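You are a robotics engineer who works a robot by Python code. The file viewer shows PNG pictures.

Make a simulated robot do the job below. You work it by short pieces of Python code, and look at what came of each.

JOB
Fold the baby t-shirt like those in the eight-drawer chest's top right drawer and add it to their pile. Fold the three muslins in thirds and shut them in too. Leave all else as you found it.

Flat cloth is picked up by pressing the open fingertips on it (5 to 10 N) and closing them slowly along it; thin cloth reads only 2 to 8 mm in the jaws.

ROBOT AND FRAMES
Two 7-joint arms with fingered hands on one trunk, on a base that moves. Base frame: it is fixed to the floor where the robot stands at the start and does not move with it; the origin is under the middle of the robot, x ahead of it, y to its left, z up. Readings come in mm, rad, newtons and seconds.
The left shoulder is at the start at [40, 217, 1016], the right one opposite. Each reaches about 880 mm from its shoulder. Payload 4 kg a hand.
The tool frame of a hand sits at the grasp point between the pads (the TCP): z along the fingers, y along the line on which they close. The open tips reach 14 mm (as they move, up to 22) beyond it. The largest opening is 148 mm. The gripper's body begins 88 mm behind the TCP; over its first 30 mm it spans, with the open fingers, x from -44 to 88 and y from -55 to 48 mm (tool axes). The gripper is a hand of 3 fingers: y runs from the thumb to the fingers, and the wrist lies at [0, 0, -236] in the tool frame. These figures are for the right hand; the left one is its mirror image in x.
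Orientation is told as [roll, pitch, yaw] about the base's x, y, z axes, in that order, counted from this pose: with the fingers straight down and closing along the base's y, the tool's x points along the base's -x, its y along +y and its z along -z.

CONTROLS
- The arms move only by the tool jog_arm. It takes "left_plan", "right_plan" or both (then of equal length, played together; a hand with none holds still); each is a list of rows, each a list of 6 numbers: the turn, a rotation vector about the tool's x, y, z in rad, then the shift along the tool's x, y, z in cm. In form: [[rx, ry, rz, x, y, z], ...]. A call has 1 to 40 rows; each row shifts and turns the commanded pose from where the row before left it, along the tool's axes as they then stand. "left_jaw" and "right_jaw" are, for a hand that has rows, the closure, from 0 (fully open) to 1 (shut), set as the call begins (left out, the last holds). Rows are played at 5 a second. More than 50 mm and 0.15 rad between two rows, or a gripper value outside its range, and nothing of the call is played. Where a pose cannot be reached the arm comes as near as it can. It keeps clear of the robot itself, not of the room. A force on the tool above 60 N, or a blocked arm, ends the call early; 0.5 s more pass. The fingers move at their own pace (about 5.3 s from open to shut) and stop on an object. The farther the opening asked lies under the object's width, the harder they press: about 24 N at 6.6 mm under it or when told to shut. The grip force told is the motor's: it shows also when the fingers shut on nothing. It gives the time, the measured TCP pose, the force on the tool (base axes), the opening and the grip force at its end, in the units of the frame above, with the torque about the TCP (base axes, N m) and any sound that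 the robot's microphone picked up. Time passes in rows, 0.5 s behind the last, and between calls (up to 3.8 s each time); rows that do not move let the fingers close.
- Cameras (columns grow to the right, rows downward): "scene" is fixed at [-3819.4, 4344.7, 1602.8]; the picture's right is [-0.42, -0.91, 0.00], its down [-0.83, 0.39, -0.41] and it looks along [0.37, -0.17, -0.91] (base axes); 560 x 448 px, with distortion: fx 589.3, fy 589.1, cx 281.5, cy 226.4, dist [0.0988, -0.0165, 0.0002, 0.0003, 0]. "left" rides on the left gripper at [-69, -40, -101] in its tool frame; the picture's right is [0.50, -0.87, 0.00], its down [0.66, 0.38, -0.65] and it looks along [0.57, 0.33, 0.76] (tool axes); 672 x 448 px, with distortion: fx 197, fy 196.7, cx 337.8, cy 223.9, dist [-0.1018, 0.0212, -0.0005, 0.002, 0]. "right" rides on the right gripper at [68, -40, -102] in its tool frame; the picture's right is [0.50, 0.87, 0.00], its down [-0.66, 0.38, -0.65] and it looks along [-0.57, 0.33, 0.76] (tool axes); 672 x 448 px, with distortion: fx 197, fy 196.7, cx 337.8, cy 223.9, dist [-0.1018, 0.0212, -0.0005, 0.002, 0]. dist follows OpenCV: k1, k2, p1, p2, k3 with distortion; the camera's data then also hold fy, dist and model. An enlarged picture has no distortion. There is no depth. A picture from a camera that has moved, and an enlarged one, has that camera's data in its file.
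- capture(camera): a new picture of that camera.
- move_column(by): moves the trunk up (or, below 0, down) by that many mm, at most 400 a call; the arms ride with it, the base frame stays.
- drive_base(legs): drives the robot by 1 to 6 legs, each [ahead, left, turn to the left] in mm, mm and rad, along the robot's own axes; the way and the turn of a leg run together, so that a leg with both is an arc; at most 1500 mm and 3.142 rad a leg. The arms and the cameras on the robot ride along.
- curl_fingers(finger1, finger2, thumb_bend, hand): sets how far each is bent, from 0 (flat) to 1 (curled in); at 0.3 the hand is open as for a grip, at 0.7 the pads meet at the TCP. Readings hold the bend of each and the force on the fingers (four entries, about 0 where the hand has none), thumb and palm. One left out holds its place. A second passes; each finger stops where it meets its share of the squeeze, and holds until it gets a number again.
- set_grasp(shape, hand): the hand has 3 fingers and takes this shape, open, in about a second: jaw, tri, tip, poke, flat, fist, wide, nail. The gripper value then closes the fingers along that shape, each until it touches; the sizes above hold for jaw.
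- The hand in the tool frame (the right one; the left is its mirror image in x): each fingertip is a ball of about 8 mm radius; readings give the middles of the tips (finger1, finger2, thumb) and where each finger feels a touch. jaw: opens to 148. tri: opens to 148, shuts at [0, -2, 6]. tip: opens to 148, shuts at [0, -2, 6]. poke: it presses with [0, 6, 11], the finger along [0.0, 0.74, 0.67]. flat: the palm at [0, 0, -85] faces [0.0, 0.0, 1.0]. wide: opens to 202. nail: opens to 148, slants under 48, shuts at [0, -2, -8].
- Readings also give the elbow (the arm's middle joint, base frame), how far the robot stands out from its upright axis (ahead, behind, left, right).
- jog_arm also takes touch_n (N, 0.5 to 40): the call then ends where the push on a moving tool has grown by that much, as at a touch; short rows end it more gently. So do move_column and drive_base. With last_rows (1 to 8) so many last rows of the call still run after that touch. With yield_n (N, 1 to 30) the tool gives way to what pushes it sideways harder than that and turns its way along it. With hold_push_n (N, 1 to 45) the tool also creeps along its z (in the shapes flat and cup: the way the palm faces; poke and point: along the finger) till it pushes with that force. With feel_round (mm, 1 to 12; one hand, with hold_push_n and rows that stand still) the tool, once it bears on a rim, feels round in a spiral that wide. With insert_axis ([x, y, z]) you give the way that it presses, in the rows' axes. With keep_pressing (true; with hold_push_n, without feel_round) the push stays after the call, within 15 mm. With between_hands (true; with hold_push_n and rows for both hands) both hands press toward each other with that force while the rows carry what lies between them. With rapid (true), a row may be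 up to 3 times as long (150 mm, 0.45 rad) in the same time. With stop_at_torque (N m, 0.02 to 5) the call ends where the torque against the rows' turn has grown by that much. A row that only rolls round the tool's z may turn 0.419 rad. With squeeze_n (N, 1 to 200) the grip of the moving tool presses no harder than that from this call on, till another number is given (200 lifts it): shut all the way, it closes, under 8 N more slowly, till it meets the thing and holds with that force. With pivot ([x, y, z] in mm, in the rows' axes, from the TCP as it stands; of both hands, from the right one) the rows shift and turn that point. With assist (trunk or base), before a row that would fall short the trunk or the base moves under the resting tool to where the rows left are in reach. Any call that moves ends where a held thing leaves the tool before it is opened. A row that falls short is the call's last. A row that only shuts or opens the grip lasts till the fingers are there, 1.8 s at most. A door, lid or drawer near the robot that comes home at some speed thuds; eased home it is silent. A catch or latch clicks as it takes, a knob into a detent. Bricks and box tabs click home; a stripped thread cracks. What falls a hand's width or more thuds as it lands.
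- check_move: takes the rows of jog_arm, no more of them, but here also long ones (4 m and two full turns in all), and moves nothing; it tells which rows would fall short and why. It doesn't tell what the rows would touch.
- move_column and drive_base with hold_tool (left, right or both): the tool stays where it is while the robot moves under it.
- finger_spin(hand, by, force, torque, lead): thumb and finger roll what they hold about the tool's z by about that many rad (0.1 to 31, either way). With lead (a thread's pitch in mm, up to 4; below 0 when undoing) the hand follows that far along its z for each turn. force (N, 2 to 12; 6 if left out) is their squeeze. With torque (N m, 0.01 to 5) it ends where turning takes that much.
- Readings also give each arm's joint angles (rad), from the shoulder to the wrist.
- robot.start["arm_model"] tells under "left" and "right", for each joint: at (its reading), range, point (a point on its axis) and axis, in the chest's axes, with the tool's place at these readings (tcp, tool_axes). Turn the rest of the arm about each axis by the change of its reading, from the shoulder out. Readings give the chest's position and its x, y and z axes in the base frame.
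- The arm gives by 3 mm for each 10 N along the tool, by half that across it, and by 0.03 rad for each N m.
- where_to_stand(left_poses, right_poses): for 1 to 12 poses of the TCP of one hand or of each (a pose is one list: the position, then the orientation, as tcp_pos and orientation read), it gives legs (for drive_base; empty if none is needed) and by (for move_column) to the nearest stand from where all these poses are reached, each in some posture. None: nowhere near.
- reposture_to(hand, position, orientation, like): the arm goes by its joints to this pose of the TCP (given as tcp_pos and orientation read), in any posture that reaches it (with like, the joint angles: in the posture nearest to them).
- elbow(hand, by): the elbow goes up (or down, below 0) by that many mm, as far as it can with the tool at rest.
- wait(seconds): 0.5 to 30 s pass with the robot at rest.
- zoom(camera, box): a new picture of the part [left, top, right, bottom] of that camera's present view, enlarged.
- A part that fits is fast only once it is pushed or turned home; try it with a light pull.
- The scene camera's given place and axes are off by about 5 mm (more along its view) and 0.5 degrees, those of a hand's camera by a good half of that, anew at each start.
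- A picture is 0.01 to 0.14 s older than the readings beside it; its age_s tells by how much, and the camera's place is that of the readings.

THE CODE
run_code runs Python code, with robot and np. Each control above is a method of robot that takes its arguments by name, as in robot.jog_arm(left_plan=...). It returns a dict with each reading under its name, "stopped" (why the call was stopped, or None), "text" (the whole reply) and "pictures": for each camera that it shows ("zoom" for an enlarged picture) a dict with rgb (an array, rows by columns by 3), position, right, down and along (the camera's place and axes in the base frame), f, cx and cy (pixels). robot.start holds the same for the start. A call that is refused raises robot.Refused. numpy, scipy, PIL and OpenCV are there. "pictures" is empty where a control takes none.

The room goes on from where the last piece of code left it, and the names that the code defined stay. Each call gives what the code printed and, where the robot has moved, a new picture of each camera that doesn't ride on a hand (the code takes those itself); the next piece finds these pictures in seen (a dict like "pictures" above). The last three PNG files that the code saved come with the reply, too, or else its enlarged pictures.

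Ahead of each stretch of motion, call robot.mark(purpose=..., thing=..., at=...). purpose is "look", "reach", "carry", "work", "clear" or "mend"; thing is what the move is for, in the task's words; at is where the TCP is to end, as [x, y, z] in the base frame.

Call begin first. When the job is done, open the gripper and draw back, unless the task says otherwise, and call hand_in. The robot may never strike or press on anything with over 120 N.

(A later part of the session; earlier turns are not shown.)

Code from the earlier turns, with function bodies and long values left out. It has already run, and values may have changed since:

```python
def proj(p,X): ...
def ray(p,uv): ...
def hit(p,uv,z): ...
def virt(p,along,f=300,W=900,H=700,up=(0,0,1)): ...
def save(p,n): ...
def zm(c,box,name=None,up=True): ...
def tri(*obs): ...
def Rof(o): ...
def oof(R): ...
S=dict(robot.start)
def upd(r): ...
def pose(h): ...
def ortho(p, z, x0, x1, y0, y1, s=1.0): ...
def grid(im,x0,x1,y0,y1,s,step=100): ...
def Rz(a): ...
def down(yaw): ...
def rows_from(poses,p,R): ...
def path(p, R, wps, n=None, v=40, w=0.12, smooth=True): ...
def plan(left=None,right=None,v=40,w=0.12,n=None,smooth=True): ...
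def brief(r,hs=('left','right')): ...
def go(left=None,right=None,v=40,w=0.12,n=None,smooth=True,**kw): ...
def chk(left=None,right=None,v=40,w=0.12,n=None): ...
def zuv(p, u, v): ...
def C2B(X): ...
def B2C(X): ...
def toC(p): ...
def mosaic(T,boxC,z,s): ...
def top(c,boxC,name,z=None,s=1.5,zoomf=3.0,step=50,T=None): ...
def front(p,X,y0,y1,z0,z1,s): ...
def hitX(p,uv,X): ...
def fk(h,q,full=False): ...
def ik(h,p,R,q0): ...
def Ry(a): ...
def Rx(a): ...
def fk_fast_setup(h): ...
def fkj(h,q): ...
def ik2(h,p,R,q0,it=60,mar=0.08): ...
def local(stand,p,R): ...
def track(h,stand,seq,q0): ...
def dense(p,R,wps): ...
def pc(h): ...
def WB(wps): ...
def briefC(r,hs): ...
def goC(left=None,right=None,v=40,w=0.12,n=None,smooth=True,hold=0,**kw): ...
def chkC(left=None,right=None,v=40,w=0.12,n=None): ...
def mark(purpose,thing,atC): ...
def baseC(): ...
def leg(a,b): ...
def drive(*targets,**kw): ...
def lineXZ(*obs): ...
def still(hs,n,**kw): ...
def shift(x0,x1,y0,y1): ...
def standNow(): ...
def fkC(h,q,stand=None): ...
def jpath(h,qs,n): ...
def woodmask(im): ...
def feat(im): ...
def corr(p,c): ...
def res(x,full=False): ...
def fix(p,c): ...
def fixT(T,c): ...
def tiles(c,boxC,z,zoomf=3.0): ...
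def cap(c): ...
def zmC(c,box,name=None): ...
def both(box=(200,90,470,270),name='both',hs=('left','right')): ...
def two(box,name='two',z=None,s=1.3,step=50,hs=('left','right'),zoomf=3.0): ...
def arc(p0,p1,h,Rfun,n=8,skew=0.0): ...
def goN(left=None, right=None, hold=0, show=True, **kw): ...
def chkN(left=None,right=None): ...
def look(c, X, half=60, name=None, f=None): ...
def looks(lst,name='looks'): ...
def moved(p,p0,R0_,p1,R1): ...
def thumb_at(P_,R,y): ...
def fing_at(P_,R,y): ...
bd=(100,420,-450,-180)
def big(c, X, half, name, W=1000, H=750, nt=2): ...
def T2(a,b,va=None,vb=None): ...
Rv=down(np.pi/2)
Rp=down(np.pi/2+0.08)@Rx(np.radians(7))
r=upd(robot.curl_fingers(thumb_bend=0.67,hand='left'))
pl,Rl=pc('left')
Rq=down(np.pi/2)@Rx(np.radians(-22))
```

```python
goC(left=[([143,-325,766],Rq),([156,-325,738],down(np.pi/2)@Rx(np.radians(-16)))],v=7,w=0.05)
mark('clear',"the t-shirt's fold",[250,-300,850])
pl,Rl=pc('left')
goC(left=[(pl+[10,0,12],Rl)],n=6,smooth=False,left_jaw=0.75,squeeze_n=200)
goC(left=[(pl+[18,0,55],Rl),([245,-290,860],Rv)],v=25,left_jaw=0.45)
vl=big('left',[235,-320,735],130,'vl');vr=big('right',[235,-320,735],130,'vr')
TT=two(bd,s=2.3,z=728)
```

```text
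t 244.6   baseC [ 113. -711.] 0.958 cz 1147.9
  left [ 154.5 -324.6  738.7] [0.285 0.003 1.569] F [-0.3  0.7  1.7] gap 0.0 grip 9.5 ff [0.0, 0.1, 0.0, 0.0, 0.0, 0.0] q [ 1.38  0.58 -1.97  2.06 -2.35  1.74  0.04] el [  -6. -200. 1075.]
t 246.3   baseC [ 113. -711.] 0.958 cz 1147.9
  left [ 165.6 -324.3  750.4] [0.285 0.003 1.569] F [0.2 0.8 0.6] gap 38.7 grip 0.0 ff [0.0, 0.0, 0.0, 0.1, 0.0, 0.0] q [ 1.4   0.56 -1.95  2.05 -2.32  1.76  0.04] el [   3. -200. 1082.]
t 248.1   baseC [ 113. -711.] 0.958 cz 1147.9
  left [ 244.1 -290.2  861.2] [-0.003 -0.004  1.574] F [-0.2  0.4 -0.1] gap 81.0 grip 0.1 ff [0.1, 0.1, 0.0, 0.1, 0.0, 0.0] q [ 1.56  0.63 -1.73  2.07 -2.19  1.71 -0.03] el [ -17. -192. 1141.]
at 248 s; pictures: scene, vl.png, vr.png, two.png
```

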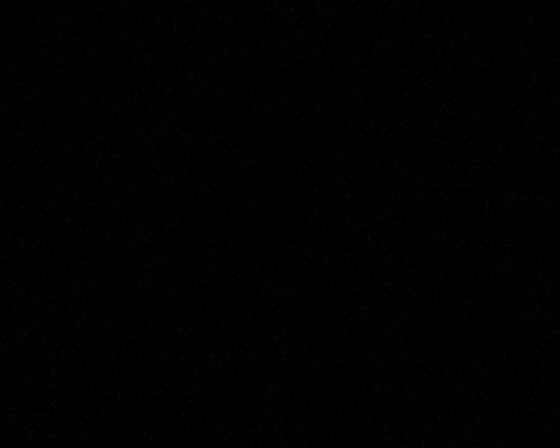

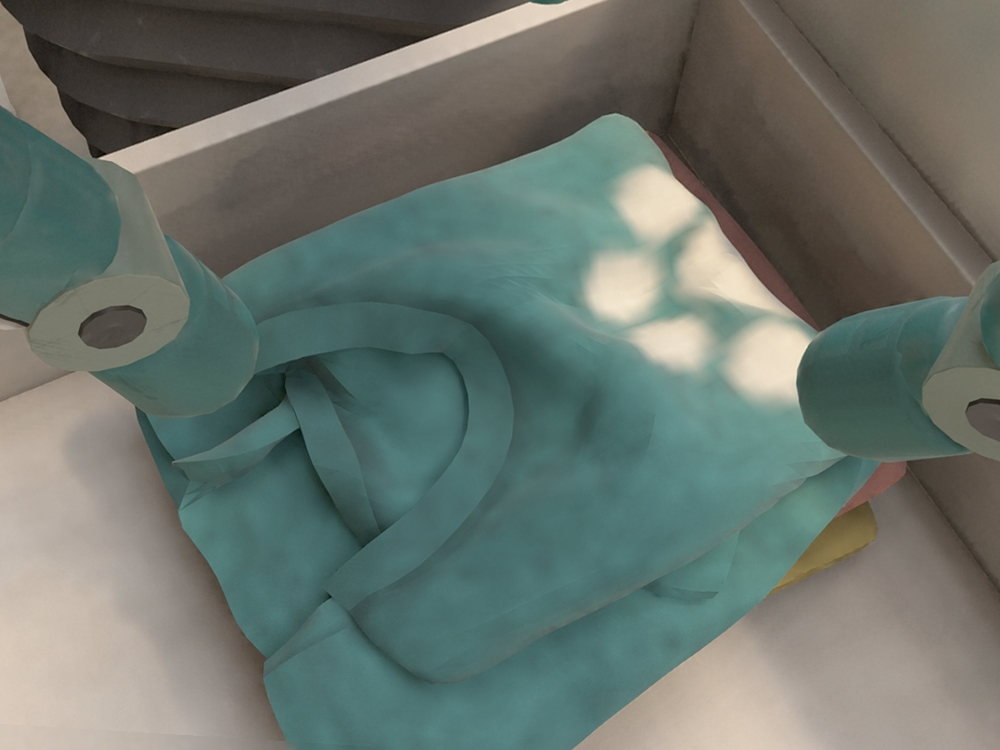

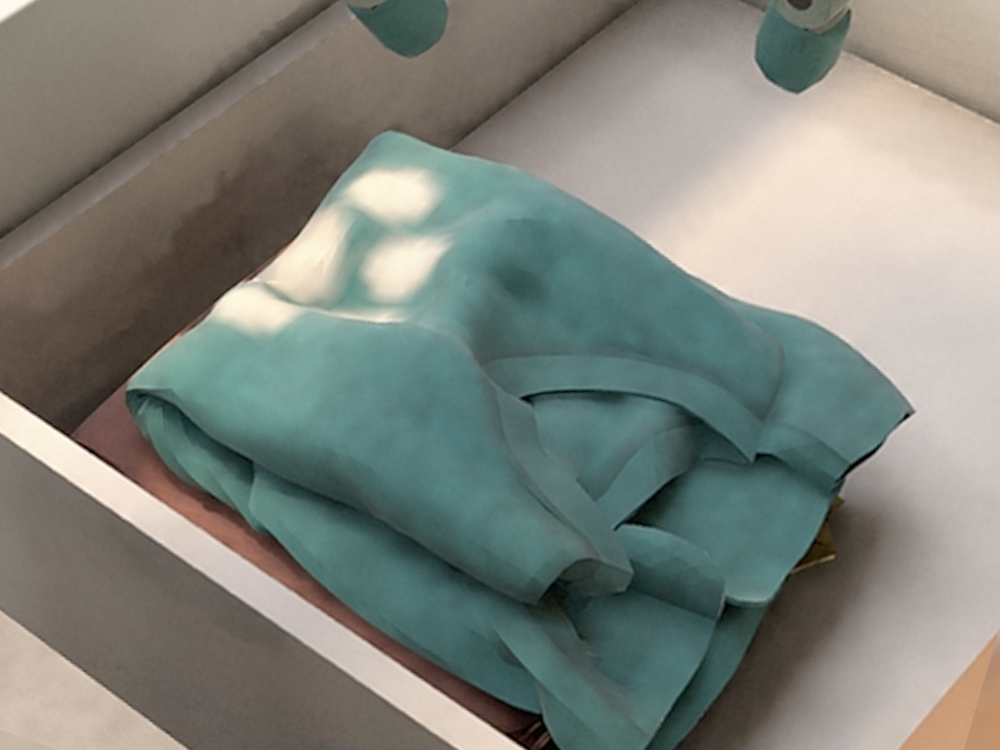

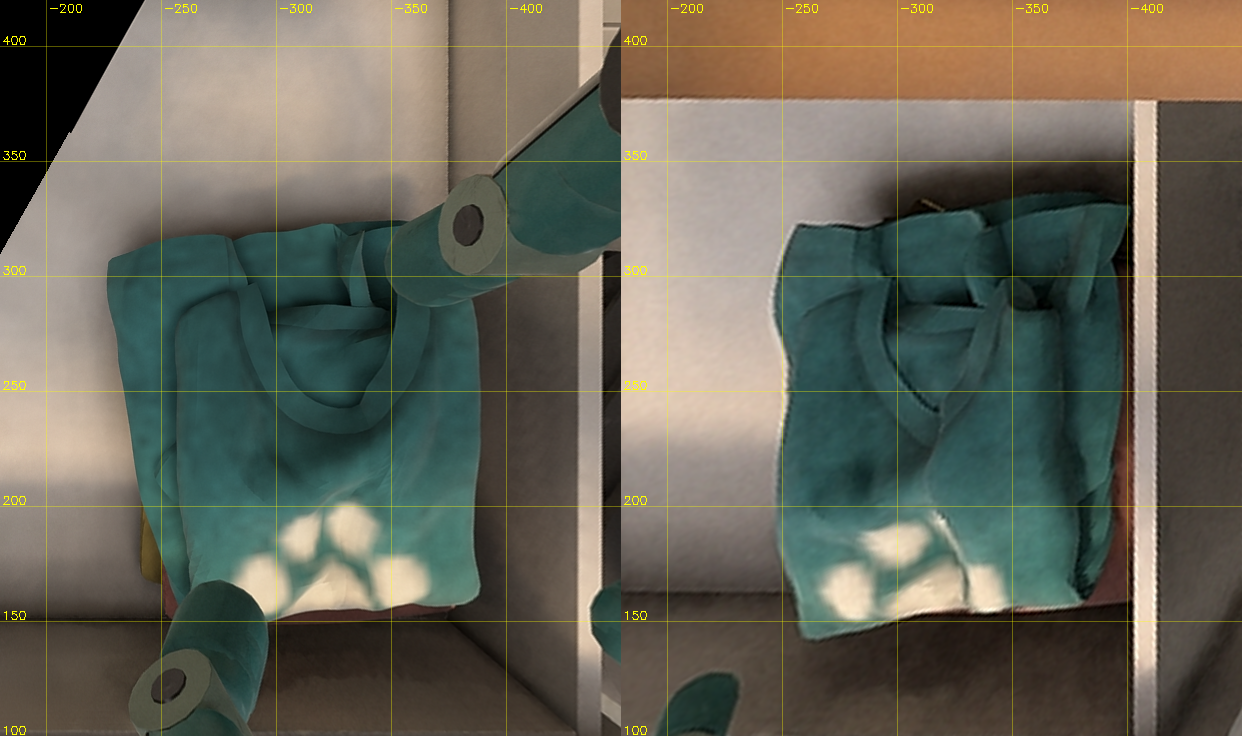

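```python
print('toes',T2((672,345),(405,268)),T2((765,362),(390,195)),'neck',T2((445,353),(520,397)),'ltip',T2((328,592),(752,462)))
mark('work',"the t-shirt's right shoulder (smooth it)",[298,-378,738])
goC(left=[([272,-360,790],Rv)],n=13,left_jaw=0.93)
goC(left=[([272,-360,741],Rv)],v=14)
o=looks([('left',[270,-340,730],100),('right',[250,-325,730],120)],'l1')
goC(left=[([297,-377,739],Rv)],v=7)
pl,Rl=pc('left')
goC(left=[(pl+[0,0,45],Rl),([255,-285,870],Rv)],v=25,left_jaw=0.5)
vl=big('left',[235,-320,735],130,'vl');vr=big('right',[235,-320,735],130,'vr')
TT=two(bd,s=2.3,z=728)
```

```text
toes (array([ 191., -307.,  737.]), 0.1) (array([ 173., -291.,  741.]), 1.1) neck (array([ 247., -328.,  742.]), 0.9) ltip (array([ 297., -292.,  720.]), 0.3)
t 251.0   baseC [ 113. -711.] 0.958 cz 1147.9
  left [ 272.9 -359.4  789.6] [-0.003 -0.004  1.574] F [-0.3  0.7  0.3] gap 11.2 grip 0.1 ff [0.1, 0.0, 0.0, 0.1, 0.0, 0.0] q [ 1.4   0.45 -1.78  2.08 -2.37  1.68  0.21] el [  44. -207. 1083.]
t 252.3   baseC [ 113. -711.] 0.958 cz 1147.9
  left [ 271.5 -360.7  741.4] [0.004 0.004 1.566] F [-0.1  0.2  0.7] gap 11.2 grip 0.1 ff [0.0, 0.1, 0.0, 0.1, 0.0, 0.0] q [ 1.31  0.44 -1.83  2.01 -2.43  1.61  0.2 ] el [  44. -215. 1052.]
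t 253.8   baseC [ 113. -711.] 0.958 cz 1147.9
  left [ 297.  -376.9  739. ] [ 0.    -0.004  1.574] F [-0.1  1.4  0.3] gap 11.2 grip 0.0 ff [0.1, 0.4, 0.1, 0.0, 0.0, 0.0] q [ 1.3   0.36 -1.82  1.96 -2.44  1.62  0.24] el [  73. -224. 1046.]
  >> left_touch: [-, [36.3, 17.2, -11.8], -]
t 256.3   baseC [ 113. -711.] 0.958 cz 1147.9
  left [ 254.6 -284.4  869.2] [-0.004  0.01   1.566] F [ 0.1  0.7 -0.2] gap 74.2 grip 0.0 ff [0.0, 0.1, 0.0, 0.0, 0.1, 0.0] q [ 1.58  0.61 -1.72  2.02 -2.15  1.72 -0.08] el [ -10. -193. 1146.]
at 256 s; pictures: scene, vl.png, vr.png, two.png
```

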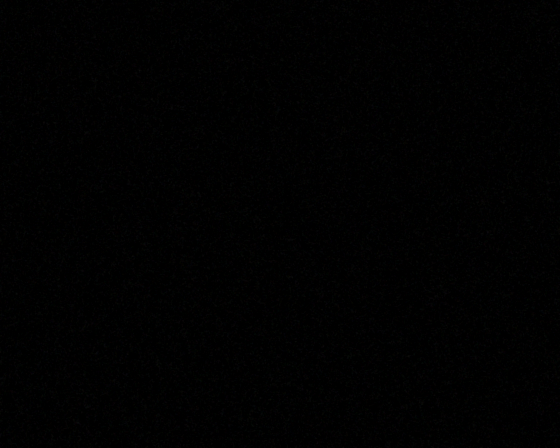

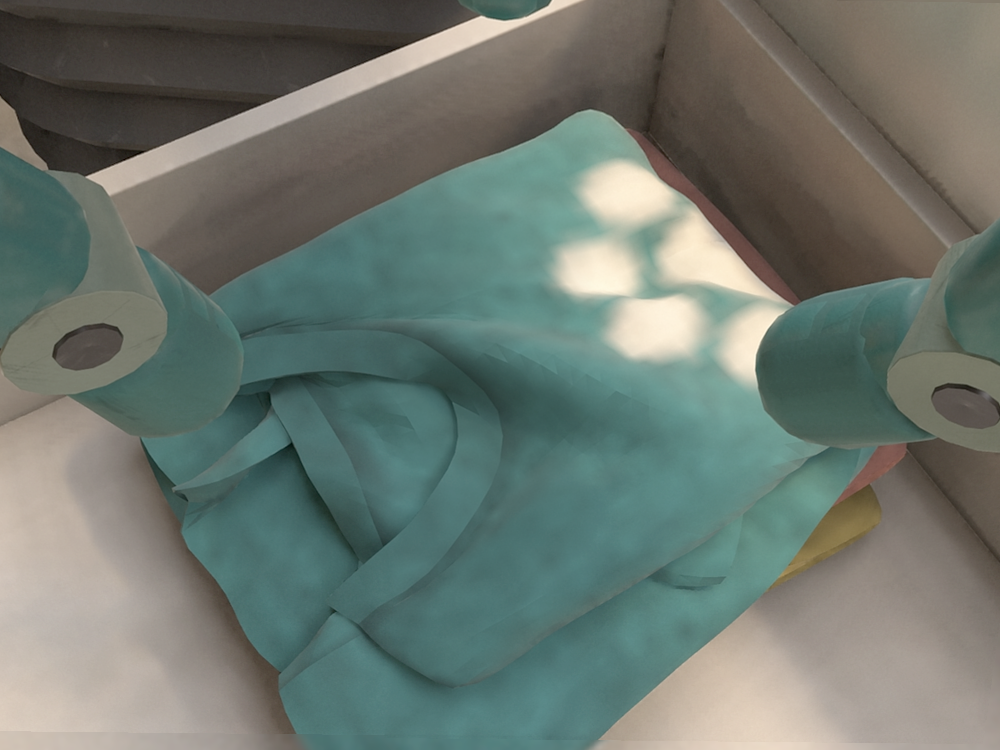

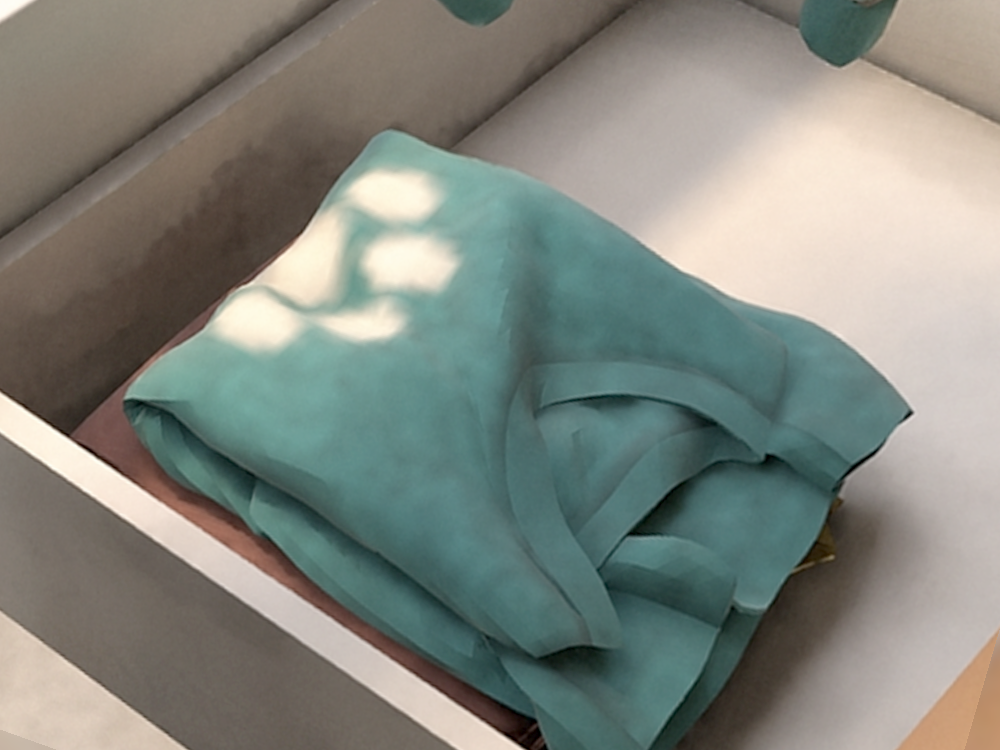

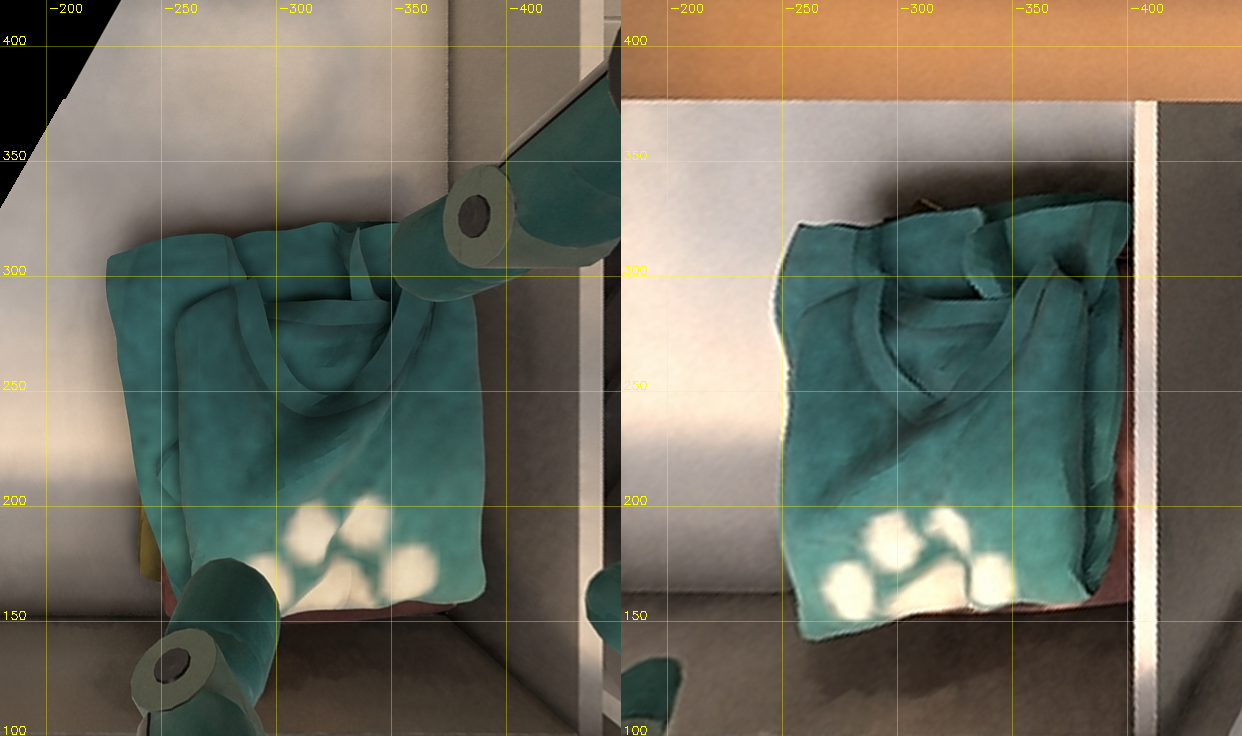

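```python
mark('work',"the t-shirt's left shoulder (smooth it)",[290,-272,733])
goC(left=[([268,-276,785],Rv)],n=11,left_jaw=0.93)
goC(left=[([268,-276,735],Rv)],v=14)
goC(left=[([290,-273,733],Rv)],v=7)
pl,Rl=pc('left')
mark('clear',"the t-shirt",[270,-270,900])
goC(left=[(pl+[0,0,45],Rl),([270,-270,900],Rv)],v=30,left_jaw=0.4)
vl=big('left',[235,-320,735],130,'vl');vr=big('right',[235,-320,735],130,'vr')
TT=two(bd,s=2.3,z=728)
```

```text
t 258.8   baseC [ 113. -711.] 0.958 cz 1147.9
  left [ 268.1 -274.9  785.7] [0.002 0.    1.574] F [0.1 0.6 0.2] gap 9.9 grip 0.0 ff [0.0, 0.0, 0.0, 0.0, 0.1, 0.0] q [ 1.42  0.56 -1.78  1.89 -2.26  1.6  -0.06] el [   7. -199. 1095.]
t 260.1   baseC [ 113. -711.] 0.958 cz 1148.0
  left [ 267.8 -275.8  735.8] [ 0.002 -0.002  1.574] F [-0.   0.2  2.6] gap 10.2 grip 0.0 ff [0.0, 0.1, 0.0, 0.0, 0.0, 0.0] q [ 1.33  0.54 -1.81  1.82 -2.32  1.52 -0.05] el [  11. -205. 1063.]
t 261.7   baseC [ 113. -711.] 0.958 cz 1147.9
  left [ 289.  -273.5  733.5] [ 0.002 -0.007  1.567] F [-2.7 -0.8  5.6] gap 10.6 grip 0.1 ff [0.0, 0.0, 0.1, 0.0, 0.0, 0.0] q [ 1.33  0.48 -1.8   1.74 -2.31  1.52 -0.07] el [  31. -209. 1061.]
t 263.6   baseC [ 113. -711.] 0.958 cz 1147.9
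  left [ 270.1 -269.4  898. ] [-0.007  0.002  1.566] F [ 0.   0.5 -0.3] gap 89.0 grip 0.1 ff [0.0, 0.1, 0.0, 0.0, 0.1, 0.0] q [ 1.64  0.59 -1.71  1.95 -2.09  1.74 -0.15] el [-1.000e+00 -1.930e+02  1.167e+03]
at 264 s; pictures: scene, vl.png, vr.png, two.png
```

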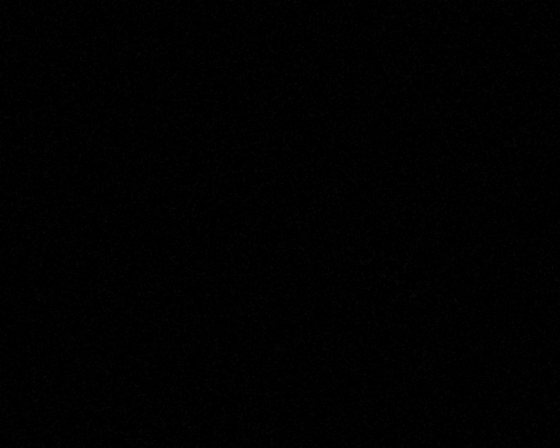

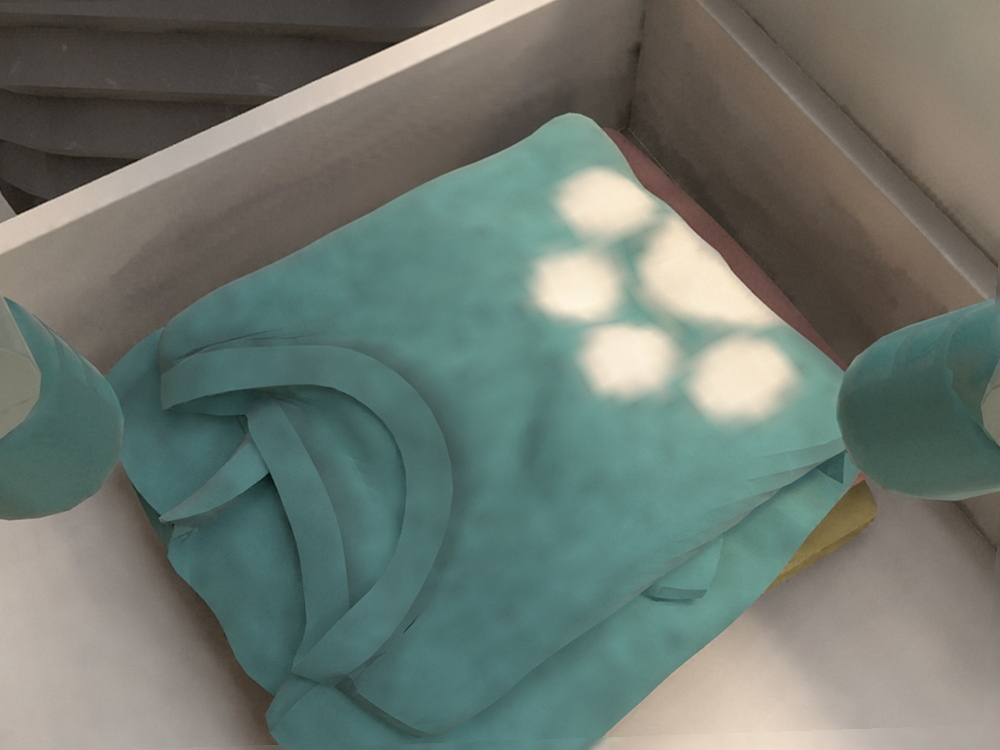

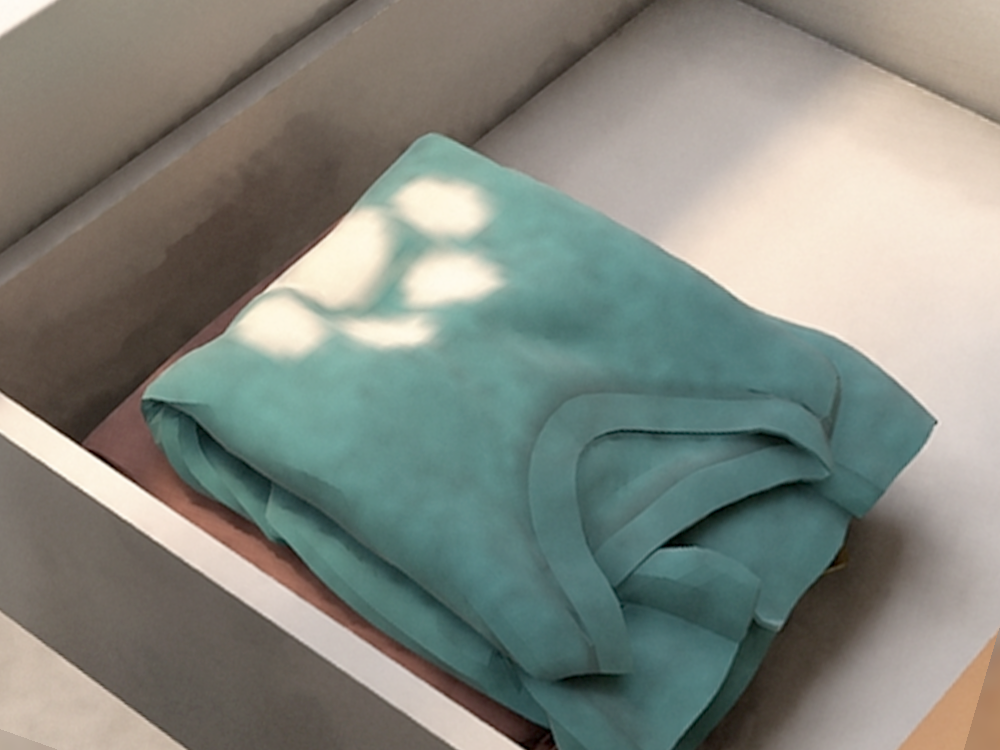

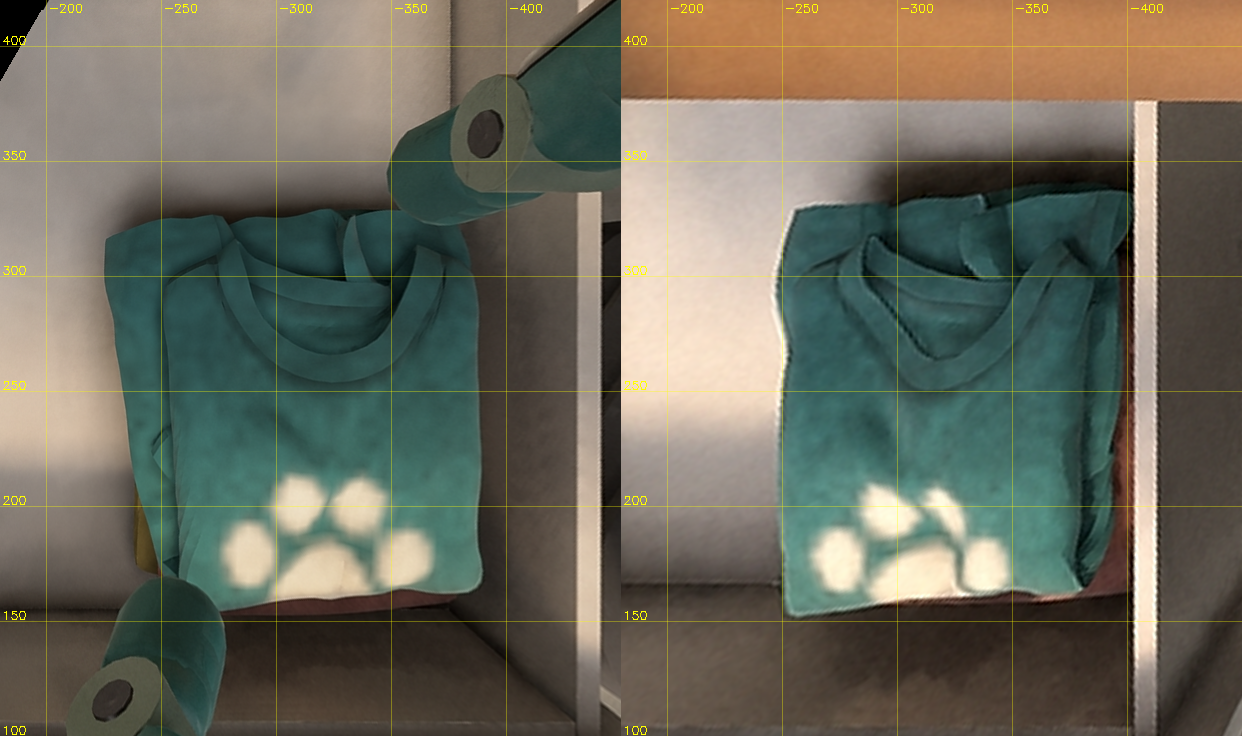

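```python
mark('reach',"the green muslin",[520,-240,900])
WL=[([300,-260,960],Rv),([470,-170,1020],down(2.2))];WR=[([600,-400,1050],down(1.0))]
r=chkC(left=WL,right=WR)
if 'every row' in r['text']:
    goC(left=WL,right=WR,left_jaw=0.1)
    GAM=0.85
    vl=big('left',[625,-180,875],170,'vl');vr=big('right',[625,-180,875],170,'vr')
    TT=two((450,920,-330,150),s=1.4,z=858)
```

```text
left hand would fall short: row 8 (row 8: the arm is stretched; short by 4.0 mm and 0.017 rad; the last pose is in reach with the trunk moved by 50.0 mm; with assist the robot looks for a place from which the rows are in reach)
at 264 s; pictures: scene
```

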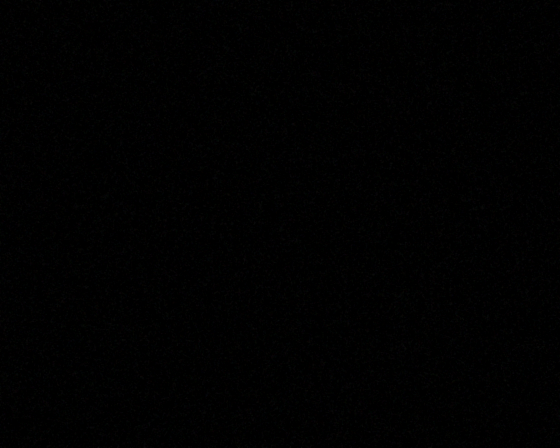

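```python
WL=[([255,-240,960],Rv),([215,-125,1020],down(2.9))];WR=[([600,-380,1050],down(1.0))]
goC(left=WL,right=WR,left_jaw=0.1)
GAM=0.85
vr=big('right',[625,-180,875],170,'vr')
TT=two((450,920,-330,150),s=2,z=858,hs=('right',))
```

```text
t 267.3   baseC [ 113. -711.] 0.958 cz 1147.9
  left [ 214.  -123.9 1019.6] [0.    0.    2.904] F [ 0.2  0.4 -0.1] gap 132.8 grip 0.0 ff [0.0, 0.1, 0.0, 0.0, 0.1, 0.1] q [ 1.84  0.73 -1.66  1.54 -2.07  2.06  0.49] el [ -58. -200. 1224.]
  right [ 598.5 -379.2 1049.2] [0.    0.002 1.004] F [-0.2 -0.6  0.5] gap 147.2 grip 0.0 ff [0.1, 0.1, 0.0, 0.0, 0.0, 0.1] q [ 1.95  0.58 -1.77  1.44 -1.92  1.99  1.71] el [ 630. -661. 1264.]
at 267 s; pictures: scene, vr.png, two.png
```

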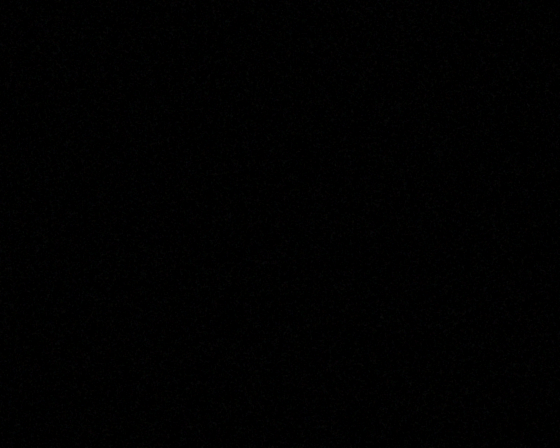

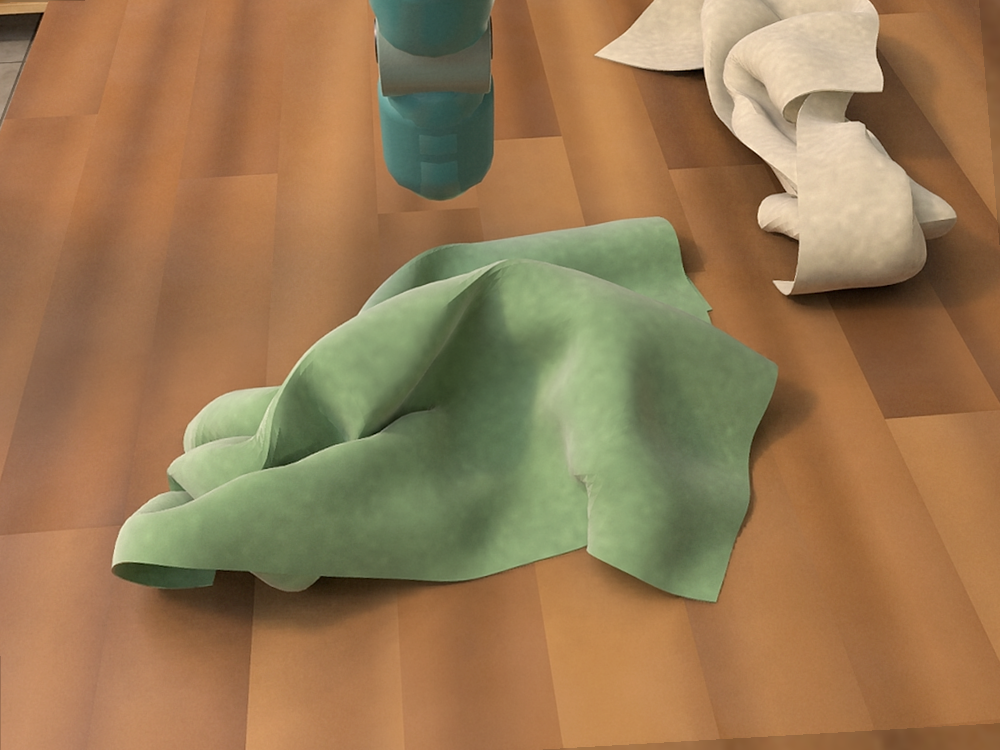

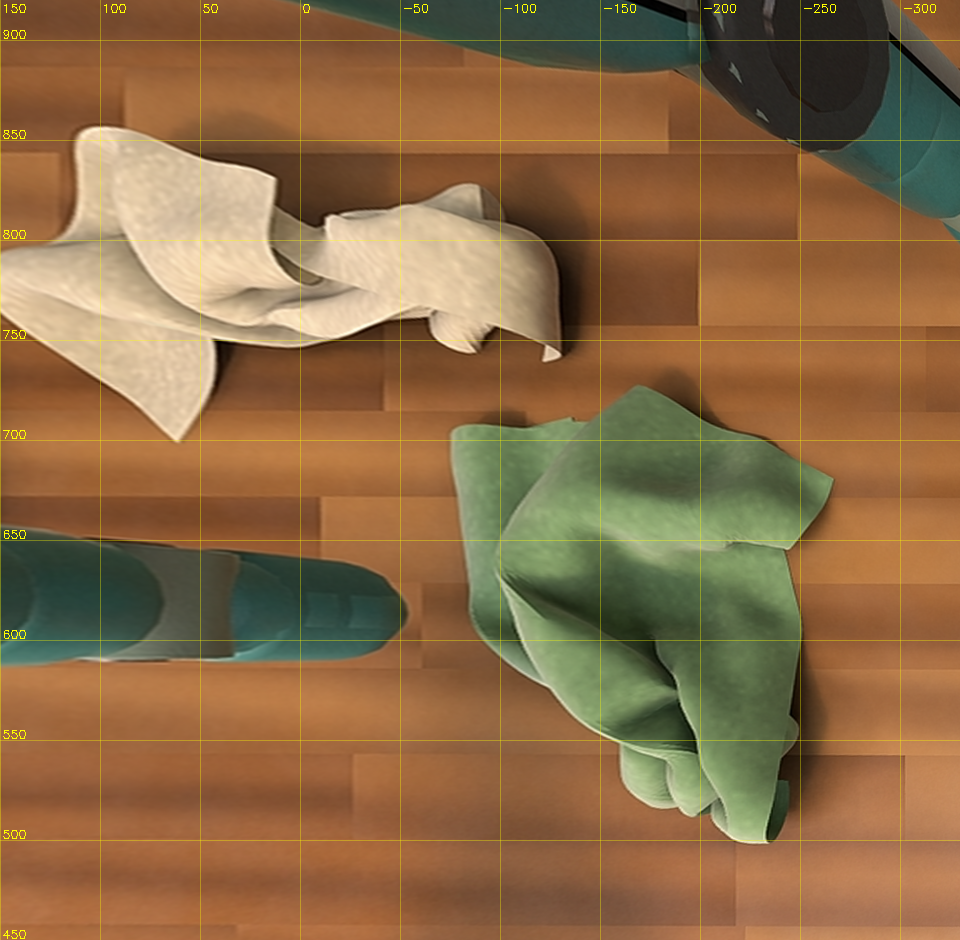

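```python
mark('reach',"the green muslin's corner",[670,-233,872])
drive((137,-695,0.33))
Rg=down(np.radians(16))
WL=[([660,-240,930],Rg)];WR=[([640,-740,1060],down(0.9))]
r=chkC(left=WL+[([670,-233,870],Rg)],w=0.14)
vl=big('left',[625,-180,875],170,'vl')
```

```text
[[28.93 -1.31 -0.63]]
t 269.8   baseC [ 141. -699.] 0.323 cz 1147.9
  left [ 570.4 -285.  1019.2] [2.000e-03 0.000e+00 2.265e+00] F [ 0.1 -0.   0.2] gap 132.8 grip 0.1 ff [0.0, 0.0, 0.0, 0.0, 0.2, 0.0] q [ 1.84  0.73 -1.66  1.53 -2.07  2.06  0.49] el [ 307. -183. 1224.]
  right [ 726.7 -718.5 1049.1] [0.    0.003 0.363] F [0.3 0.5 0.7] gap 147.2 grip 0.1 ff [0.0, 0.0, 0.1, 0.0, 0.1, 0.0] q [ 1.95  0.58 -1.77  1.44 -1.92  1.99  1.71] el [ 585. -963. 1264.]
every row is in reach
at 270 s; pictures: scene, vl.png
```

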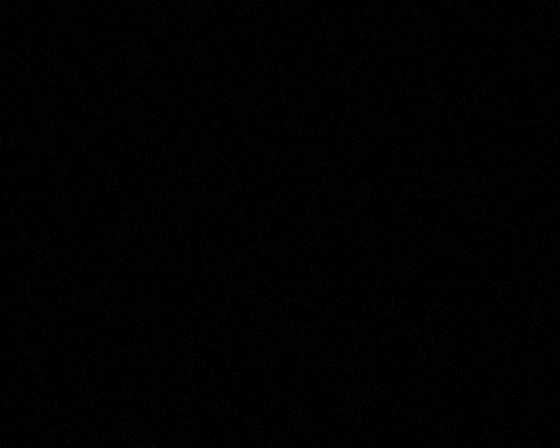

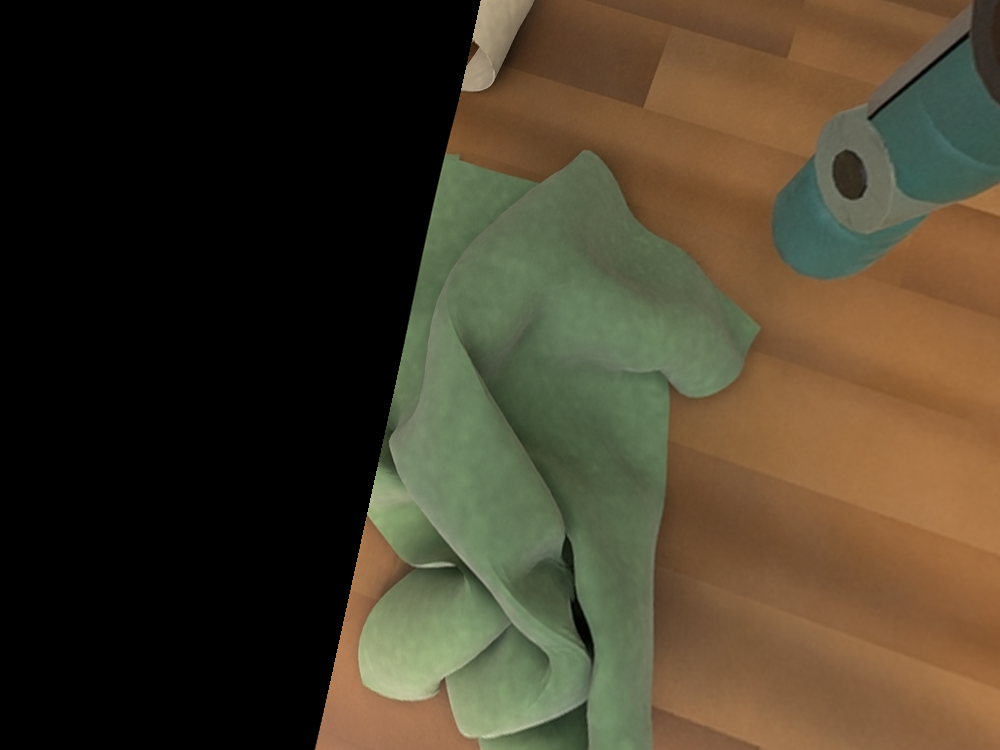

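```python
A_,e=tri((vl,(760,327)),(vr,(716,602)));print(A_,e)
def pinch(hs,push=6,n=8):
    still(hs,3,hold_push_n=push)
    still(hs,n,hold_push_n=push,**{h+'_jaw':1.0 for h in hs})
yaw=np.radians(16);Rg=down(yaw);g=np.r_[A_[:2]+(7+26)*Rg[:2,1],872]
goC(left=[(g+[0,0,55],Rg),(g,Rg)],v=30,w=0.14,left_jaw=0.76)
still(['left'],2,hold_push_n=6)
both(hs=('left',),name='b1')
print(S['left_fingertips'])
```

```text
[ 682.12937151 -263.68803779  853.30707133] [0.18121698386857654, 0.18121698386859367]
t 274.4   baseC [ 141. -699.] 0.323 cz 1147.9
  left [ 673.5 -231.5  872.3] [0.003 0.002 0.285] F [0.6 0.5 0.6] gap 34.9 grip 0.0 ff [0.0, 0.0, 0.1, 0.0, 0.1, 0.0] q [ 1.61  0.44 -1.86  0.83 -1.86  1.67 -1.74] el [ 393. -251. 1154.]
t 275.0   baseC [ 141. -699.] 0.323 cz 1147.9
  left [ 672.6 -231.1  870.4] [0.003 0.    0.285] F [0.7 0.5 3.5] gap 35.2 grip 0.0 ff [0.0, 0.1, 0.0, 0.0, 0.1, 0.0] q [ 1.61  0.44 -1.86  0.84 -1.86  1.66 -1.74] el [ 392. -250. 1153.]
  >> left_mean force: [0.46, 0.62, 1.1]
  >> right_mean force: [0.33, 0.51, 0.92]
[[-21.2, 12.5, 6.3], [22.2, 13.4, 6.3], [-0.3, -25.9, 5.9]]
at 275 s; pictures: scene, b1.png
```

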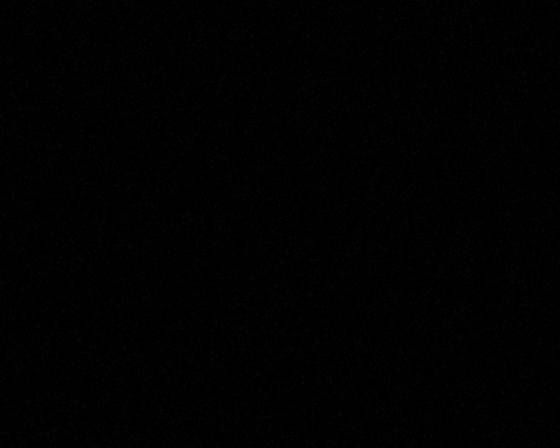

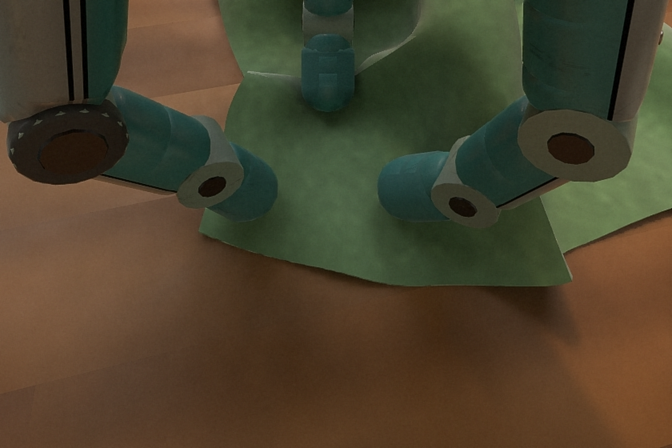

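```python
still(['left'],7,hold_push_n=6,left_jaw=1.0)
pl,Rl=pc('left')
mark('work',"the green muslin (shake it out)",[570,-460,1230])
goC(left=[(pl+[-3,-3,40],Rl)],v=15)
both(hs=('left',),name='b1')
Rside=Rx(np.radians(65))@down(np.pi/2)
WL=[([640,-270,1040],down(0.6)),([590,-380,1190],down(1.2)),([570,-460,1235],down(np.pi/2))];WR=[([570,-730,1020],Rside)]
r=chkC(left=WL,right=WR,v=28)
```

```text
t 278.4   baseC [ 141. -699.] 0.323 cz 1147.9
  left [ 673.7 -232.   871.5] [ 0.    -0.002  0.285] F [1.6 0.1 5.5] gap 0.0 grip 23.9 ff [0.1, 0.1, 0.0, 0.0, 0.1, 0.0] q [ 1.61  0.44 -1.86  0.83 -1.86  1.66 -1.74] el [ 392. -250. 1154.]
  >> left_mean force: [1.38, 0.48, 5.61]
  >> right_mean force: [0.04, 0.37, 0.52]
t 279.4   baseC [ 141. -699.] 0.323 cz 1147.9
  left [ 669.4 -235.   907.7] [0.004 0.    0.283] F [-0.1  0.6 -0.8] gap 0.0 grip 23.7 ff [0.0, 0.0, 0.1, 0.1, 0.0, 0.0] q [ 1.68  0.46 -1.88  0.89 -1.86  1.72 -1.74] el [ 386. -245. 1178.]
every row is in reach
at 280 s; pictures: scene, b1.png
```

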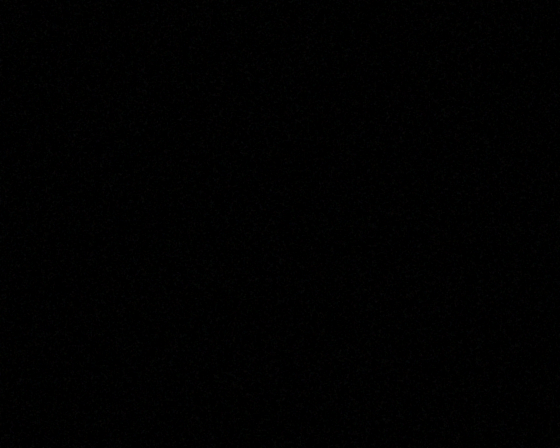

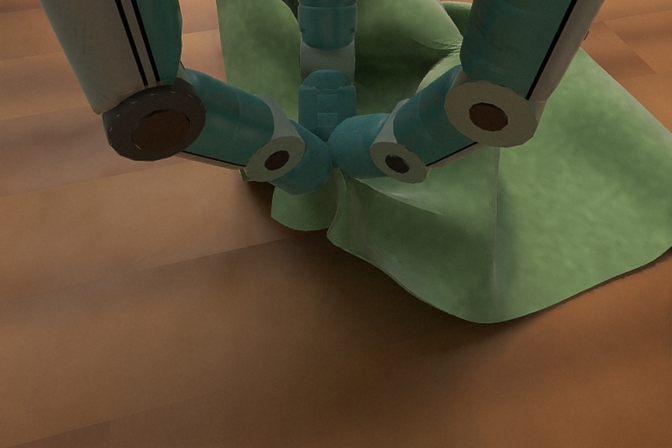

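```python
print(WL,WR)
print(pc('left'),pc('right'))
print(baseC())
both(name='a.png')
```

```text
[([640, -270, 1040], array([[-0.82533561, -0.56464247,  0.        ],
       [-0.56464247,  0.82533561,  0.        ],
       [ 0.        ,  0.        , -1.        ]])), ([590, -380, 1190], array([[-0.36235775, -0.93203909,  0.        ],
       [-0.93203909,  0.36235775,  0.        ],
       [ 0.        ,  0.        , -1.        ]])), ([570, -460, 1235], array([[-2.22044605e-16, -1.00000000e+00,  0.00000000e+00],
       [-1.00000000e+00,  2.22044605e-16,  0.00000000e+00],
       [ 0.00000000e+00,  0.00000000e+00, -1.00000000e+00]]))] [([570, -730, 1020], array([[-2.22044605e-16, -1.00000000e+00,  0.00000000e+00],
       [-4.22618262e-01,  9.38401050e-17,  9.06307787e-01],
       [-9.06307787e-01,  2.01240755e-16, -4.22618262e-01]]))]
(array([ 669.39908964, -234.95054541,  907.7       ]), array([[-9.60222048e-01, -2.79235333e-01, -1.11694729e-03],
       [-2.79237567e-01,  9.60214366e-01,  3.84087795e-03],
       [-2.16840434e-19,  3.99998933e-03, -9.99992000e-01]])) (array([ 726.37502961, -718.72523704, 1049.4       ]), array([[-9.34121893e-01, -3.56949294e-01, -1.86824628e-03],
       [-3.56948581e-01,  9.34123761e-01, -7.13898113e-04],
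       [ 1.99999867e-03,  0.00000000e+00, -9.99998000e-01]]))
[ 1.41408558e+02 -6.98615617e+02  3.23000000e-01]
at 280 s; pictures: a.png.png
```

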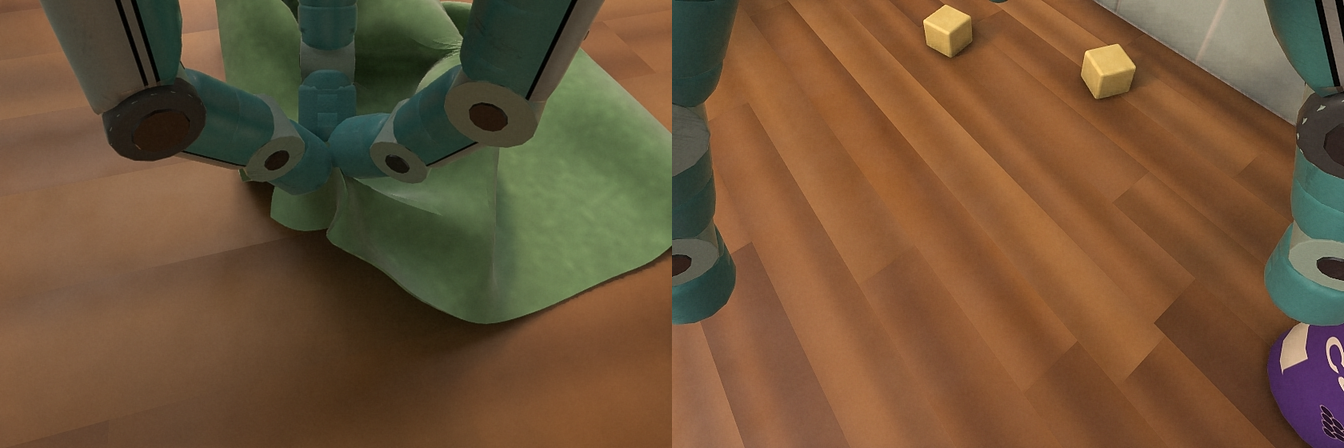

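```python
r=goC(left=WL,right=WR,v=28,right_jaw=0.4)
briefC(r,('left','right'))
vl=cap('left');vr=cap('right')
from PIL import Image
Image.fromarray(np.hstack([vl['rgb'],vr['rgb']])).save('raw.png')
```

```text
t 283.9   baseC [ 141. -699.] 0.323 cz 1148.3
  left [ 569.3 -460.7 1236. ] [-0.     0.005  1.567] F [ 0.5  0.5 -0.4] gap 0.0 grip 24.0 ff [0.1, 0.0, 0.1, 0.0, 0.0, 0.0] q [ 2.27  0.31 -1.7   1.24 -1.83  2.36 -0.22] el [ 344. -317. 1377.]
  right [ 570.1 -731.2 1019.5] [-0.007 -1.134  1.574] F [ 1.  -0.2 -0.8] gap 88.0 grip 0.0 ff [0.1, 0.1, 0.1, 0.0, 0.0, 0.0] q [ 1.23  1.38 -1.29  2.3  -1.22  0.63  0.73] el [  446. -1198.  1124.]
t 283.9   baseC [ 141. -699.] 0.323 cz 1148.3
  left [ 569.3 -460.7 1236. ] [-0.     0.005  1.567] F [ 0.5  0.5 -0.4] gap 0.0 grip 24.0 ff [0.1, 0.0, 0.1, 0.0, 0.0, 0.0] q [ 2.27  0.31 -1.7   1.24 -1.83  2.36 -0.22] el [ 344. -317. 1377.]
  right [ 570.1 -731.2 1019.5] [-0.007 -1.134  1.574] F [ 1.  -0.2 -0.8] gap 88.0 grip 0.0 ff [0.1, 0.1, 0.1, 0.0, 0.0, 0.0] q [ 1.23  1.38 -1.29  2.3  -1.22  0.63  0.73] el [  446. -1198.  1124.]
at 284 s; pictures: scene, raw.png
```

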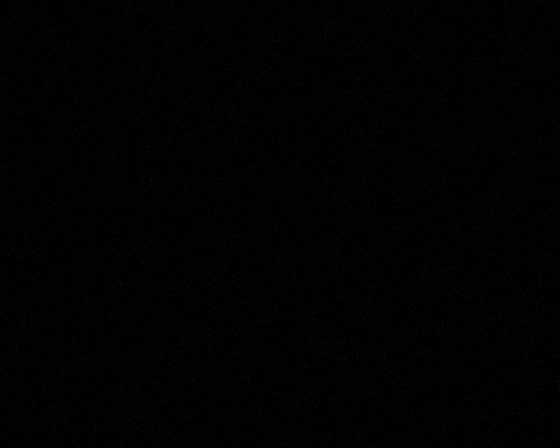

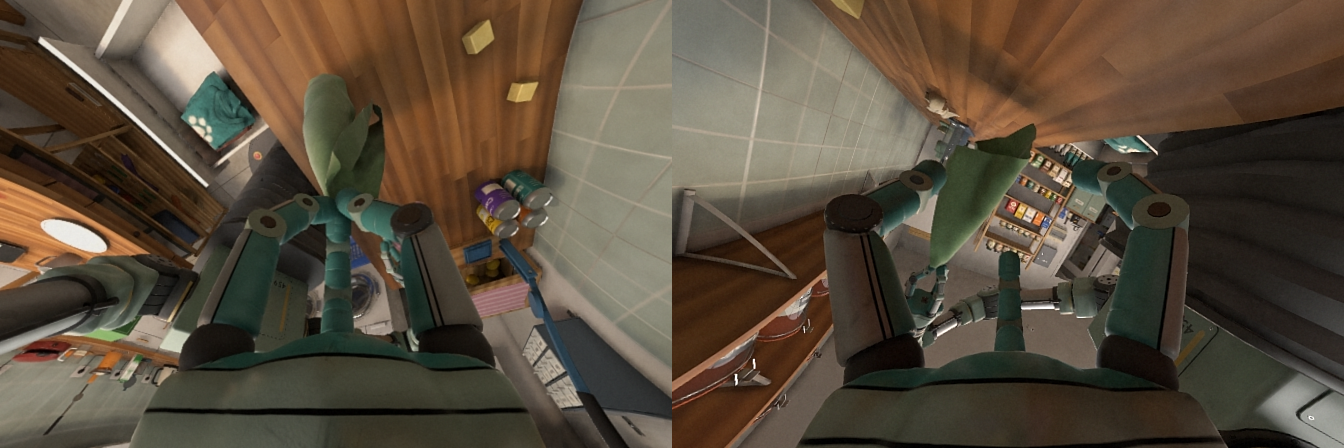

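```python
a=big('right',[570,-460,1070],230,'bigR')
b=big('left',[570,-460,1000],150,'bigL')
print(type(a), a.keys() if hasattr(a,'keys') else None)
```

```text
<class 'dict'> dict_keys(['rgb', 'position', 'right', 'down', 'along', 'f', 'cx', 'cy'])
at 288 s; pictures: bigR.png, bigL.png
```

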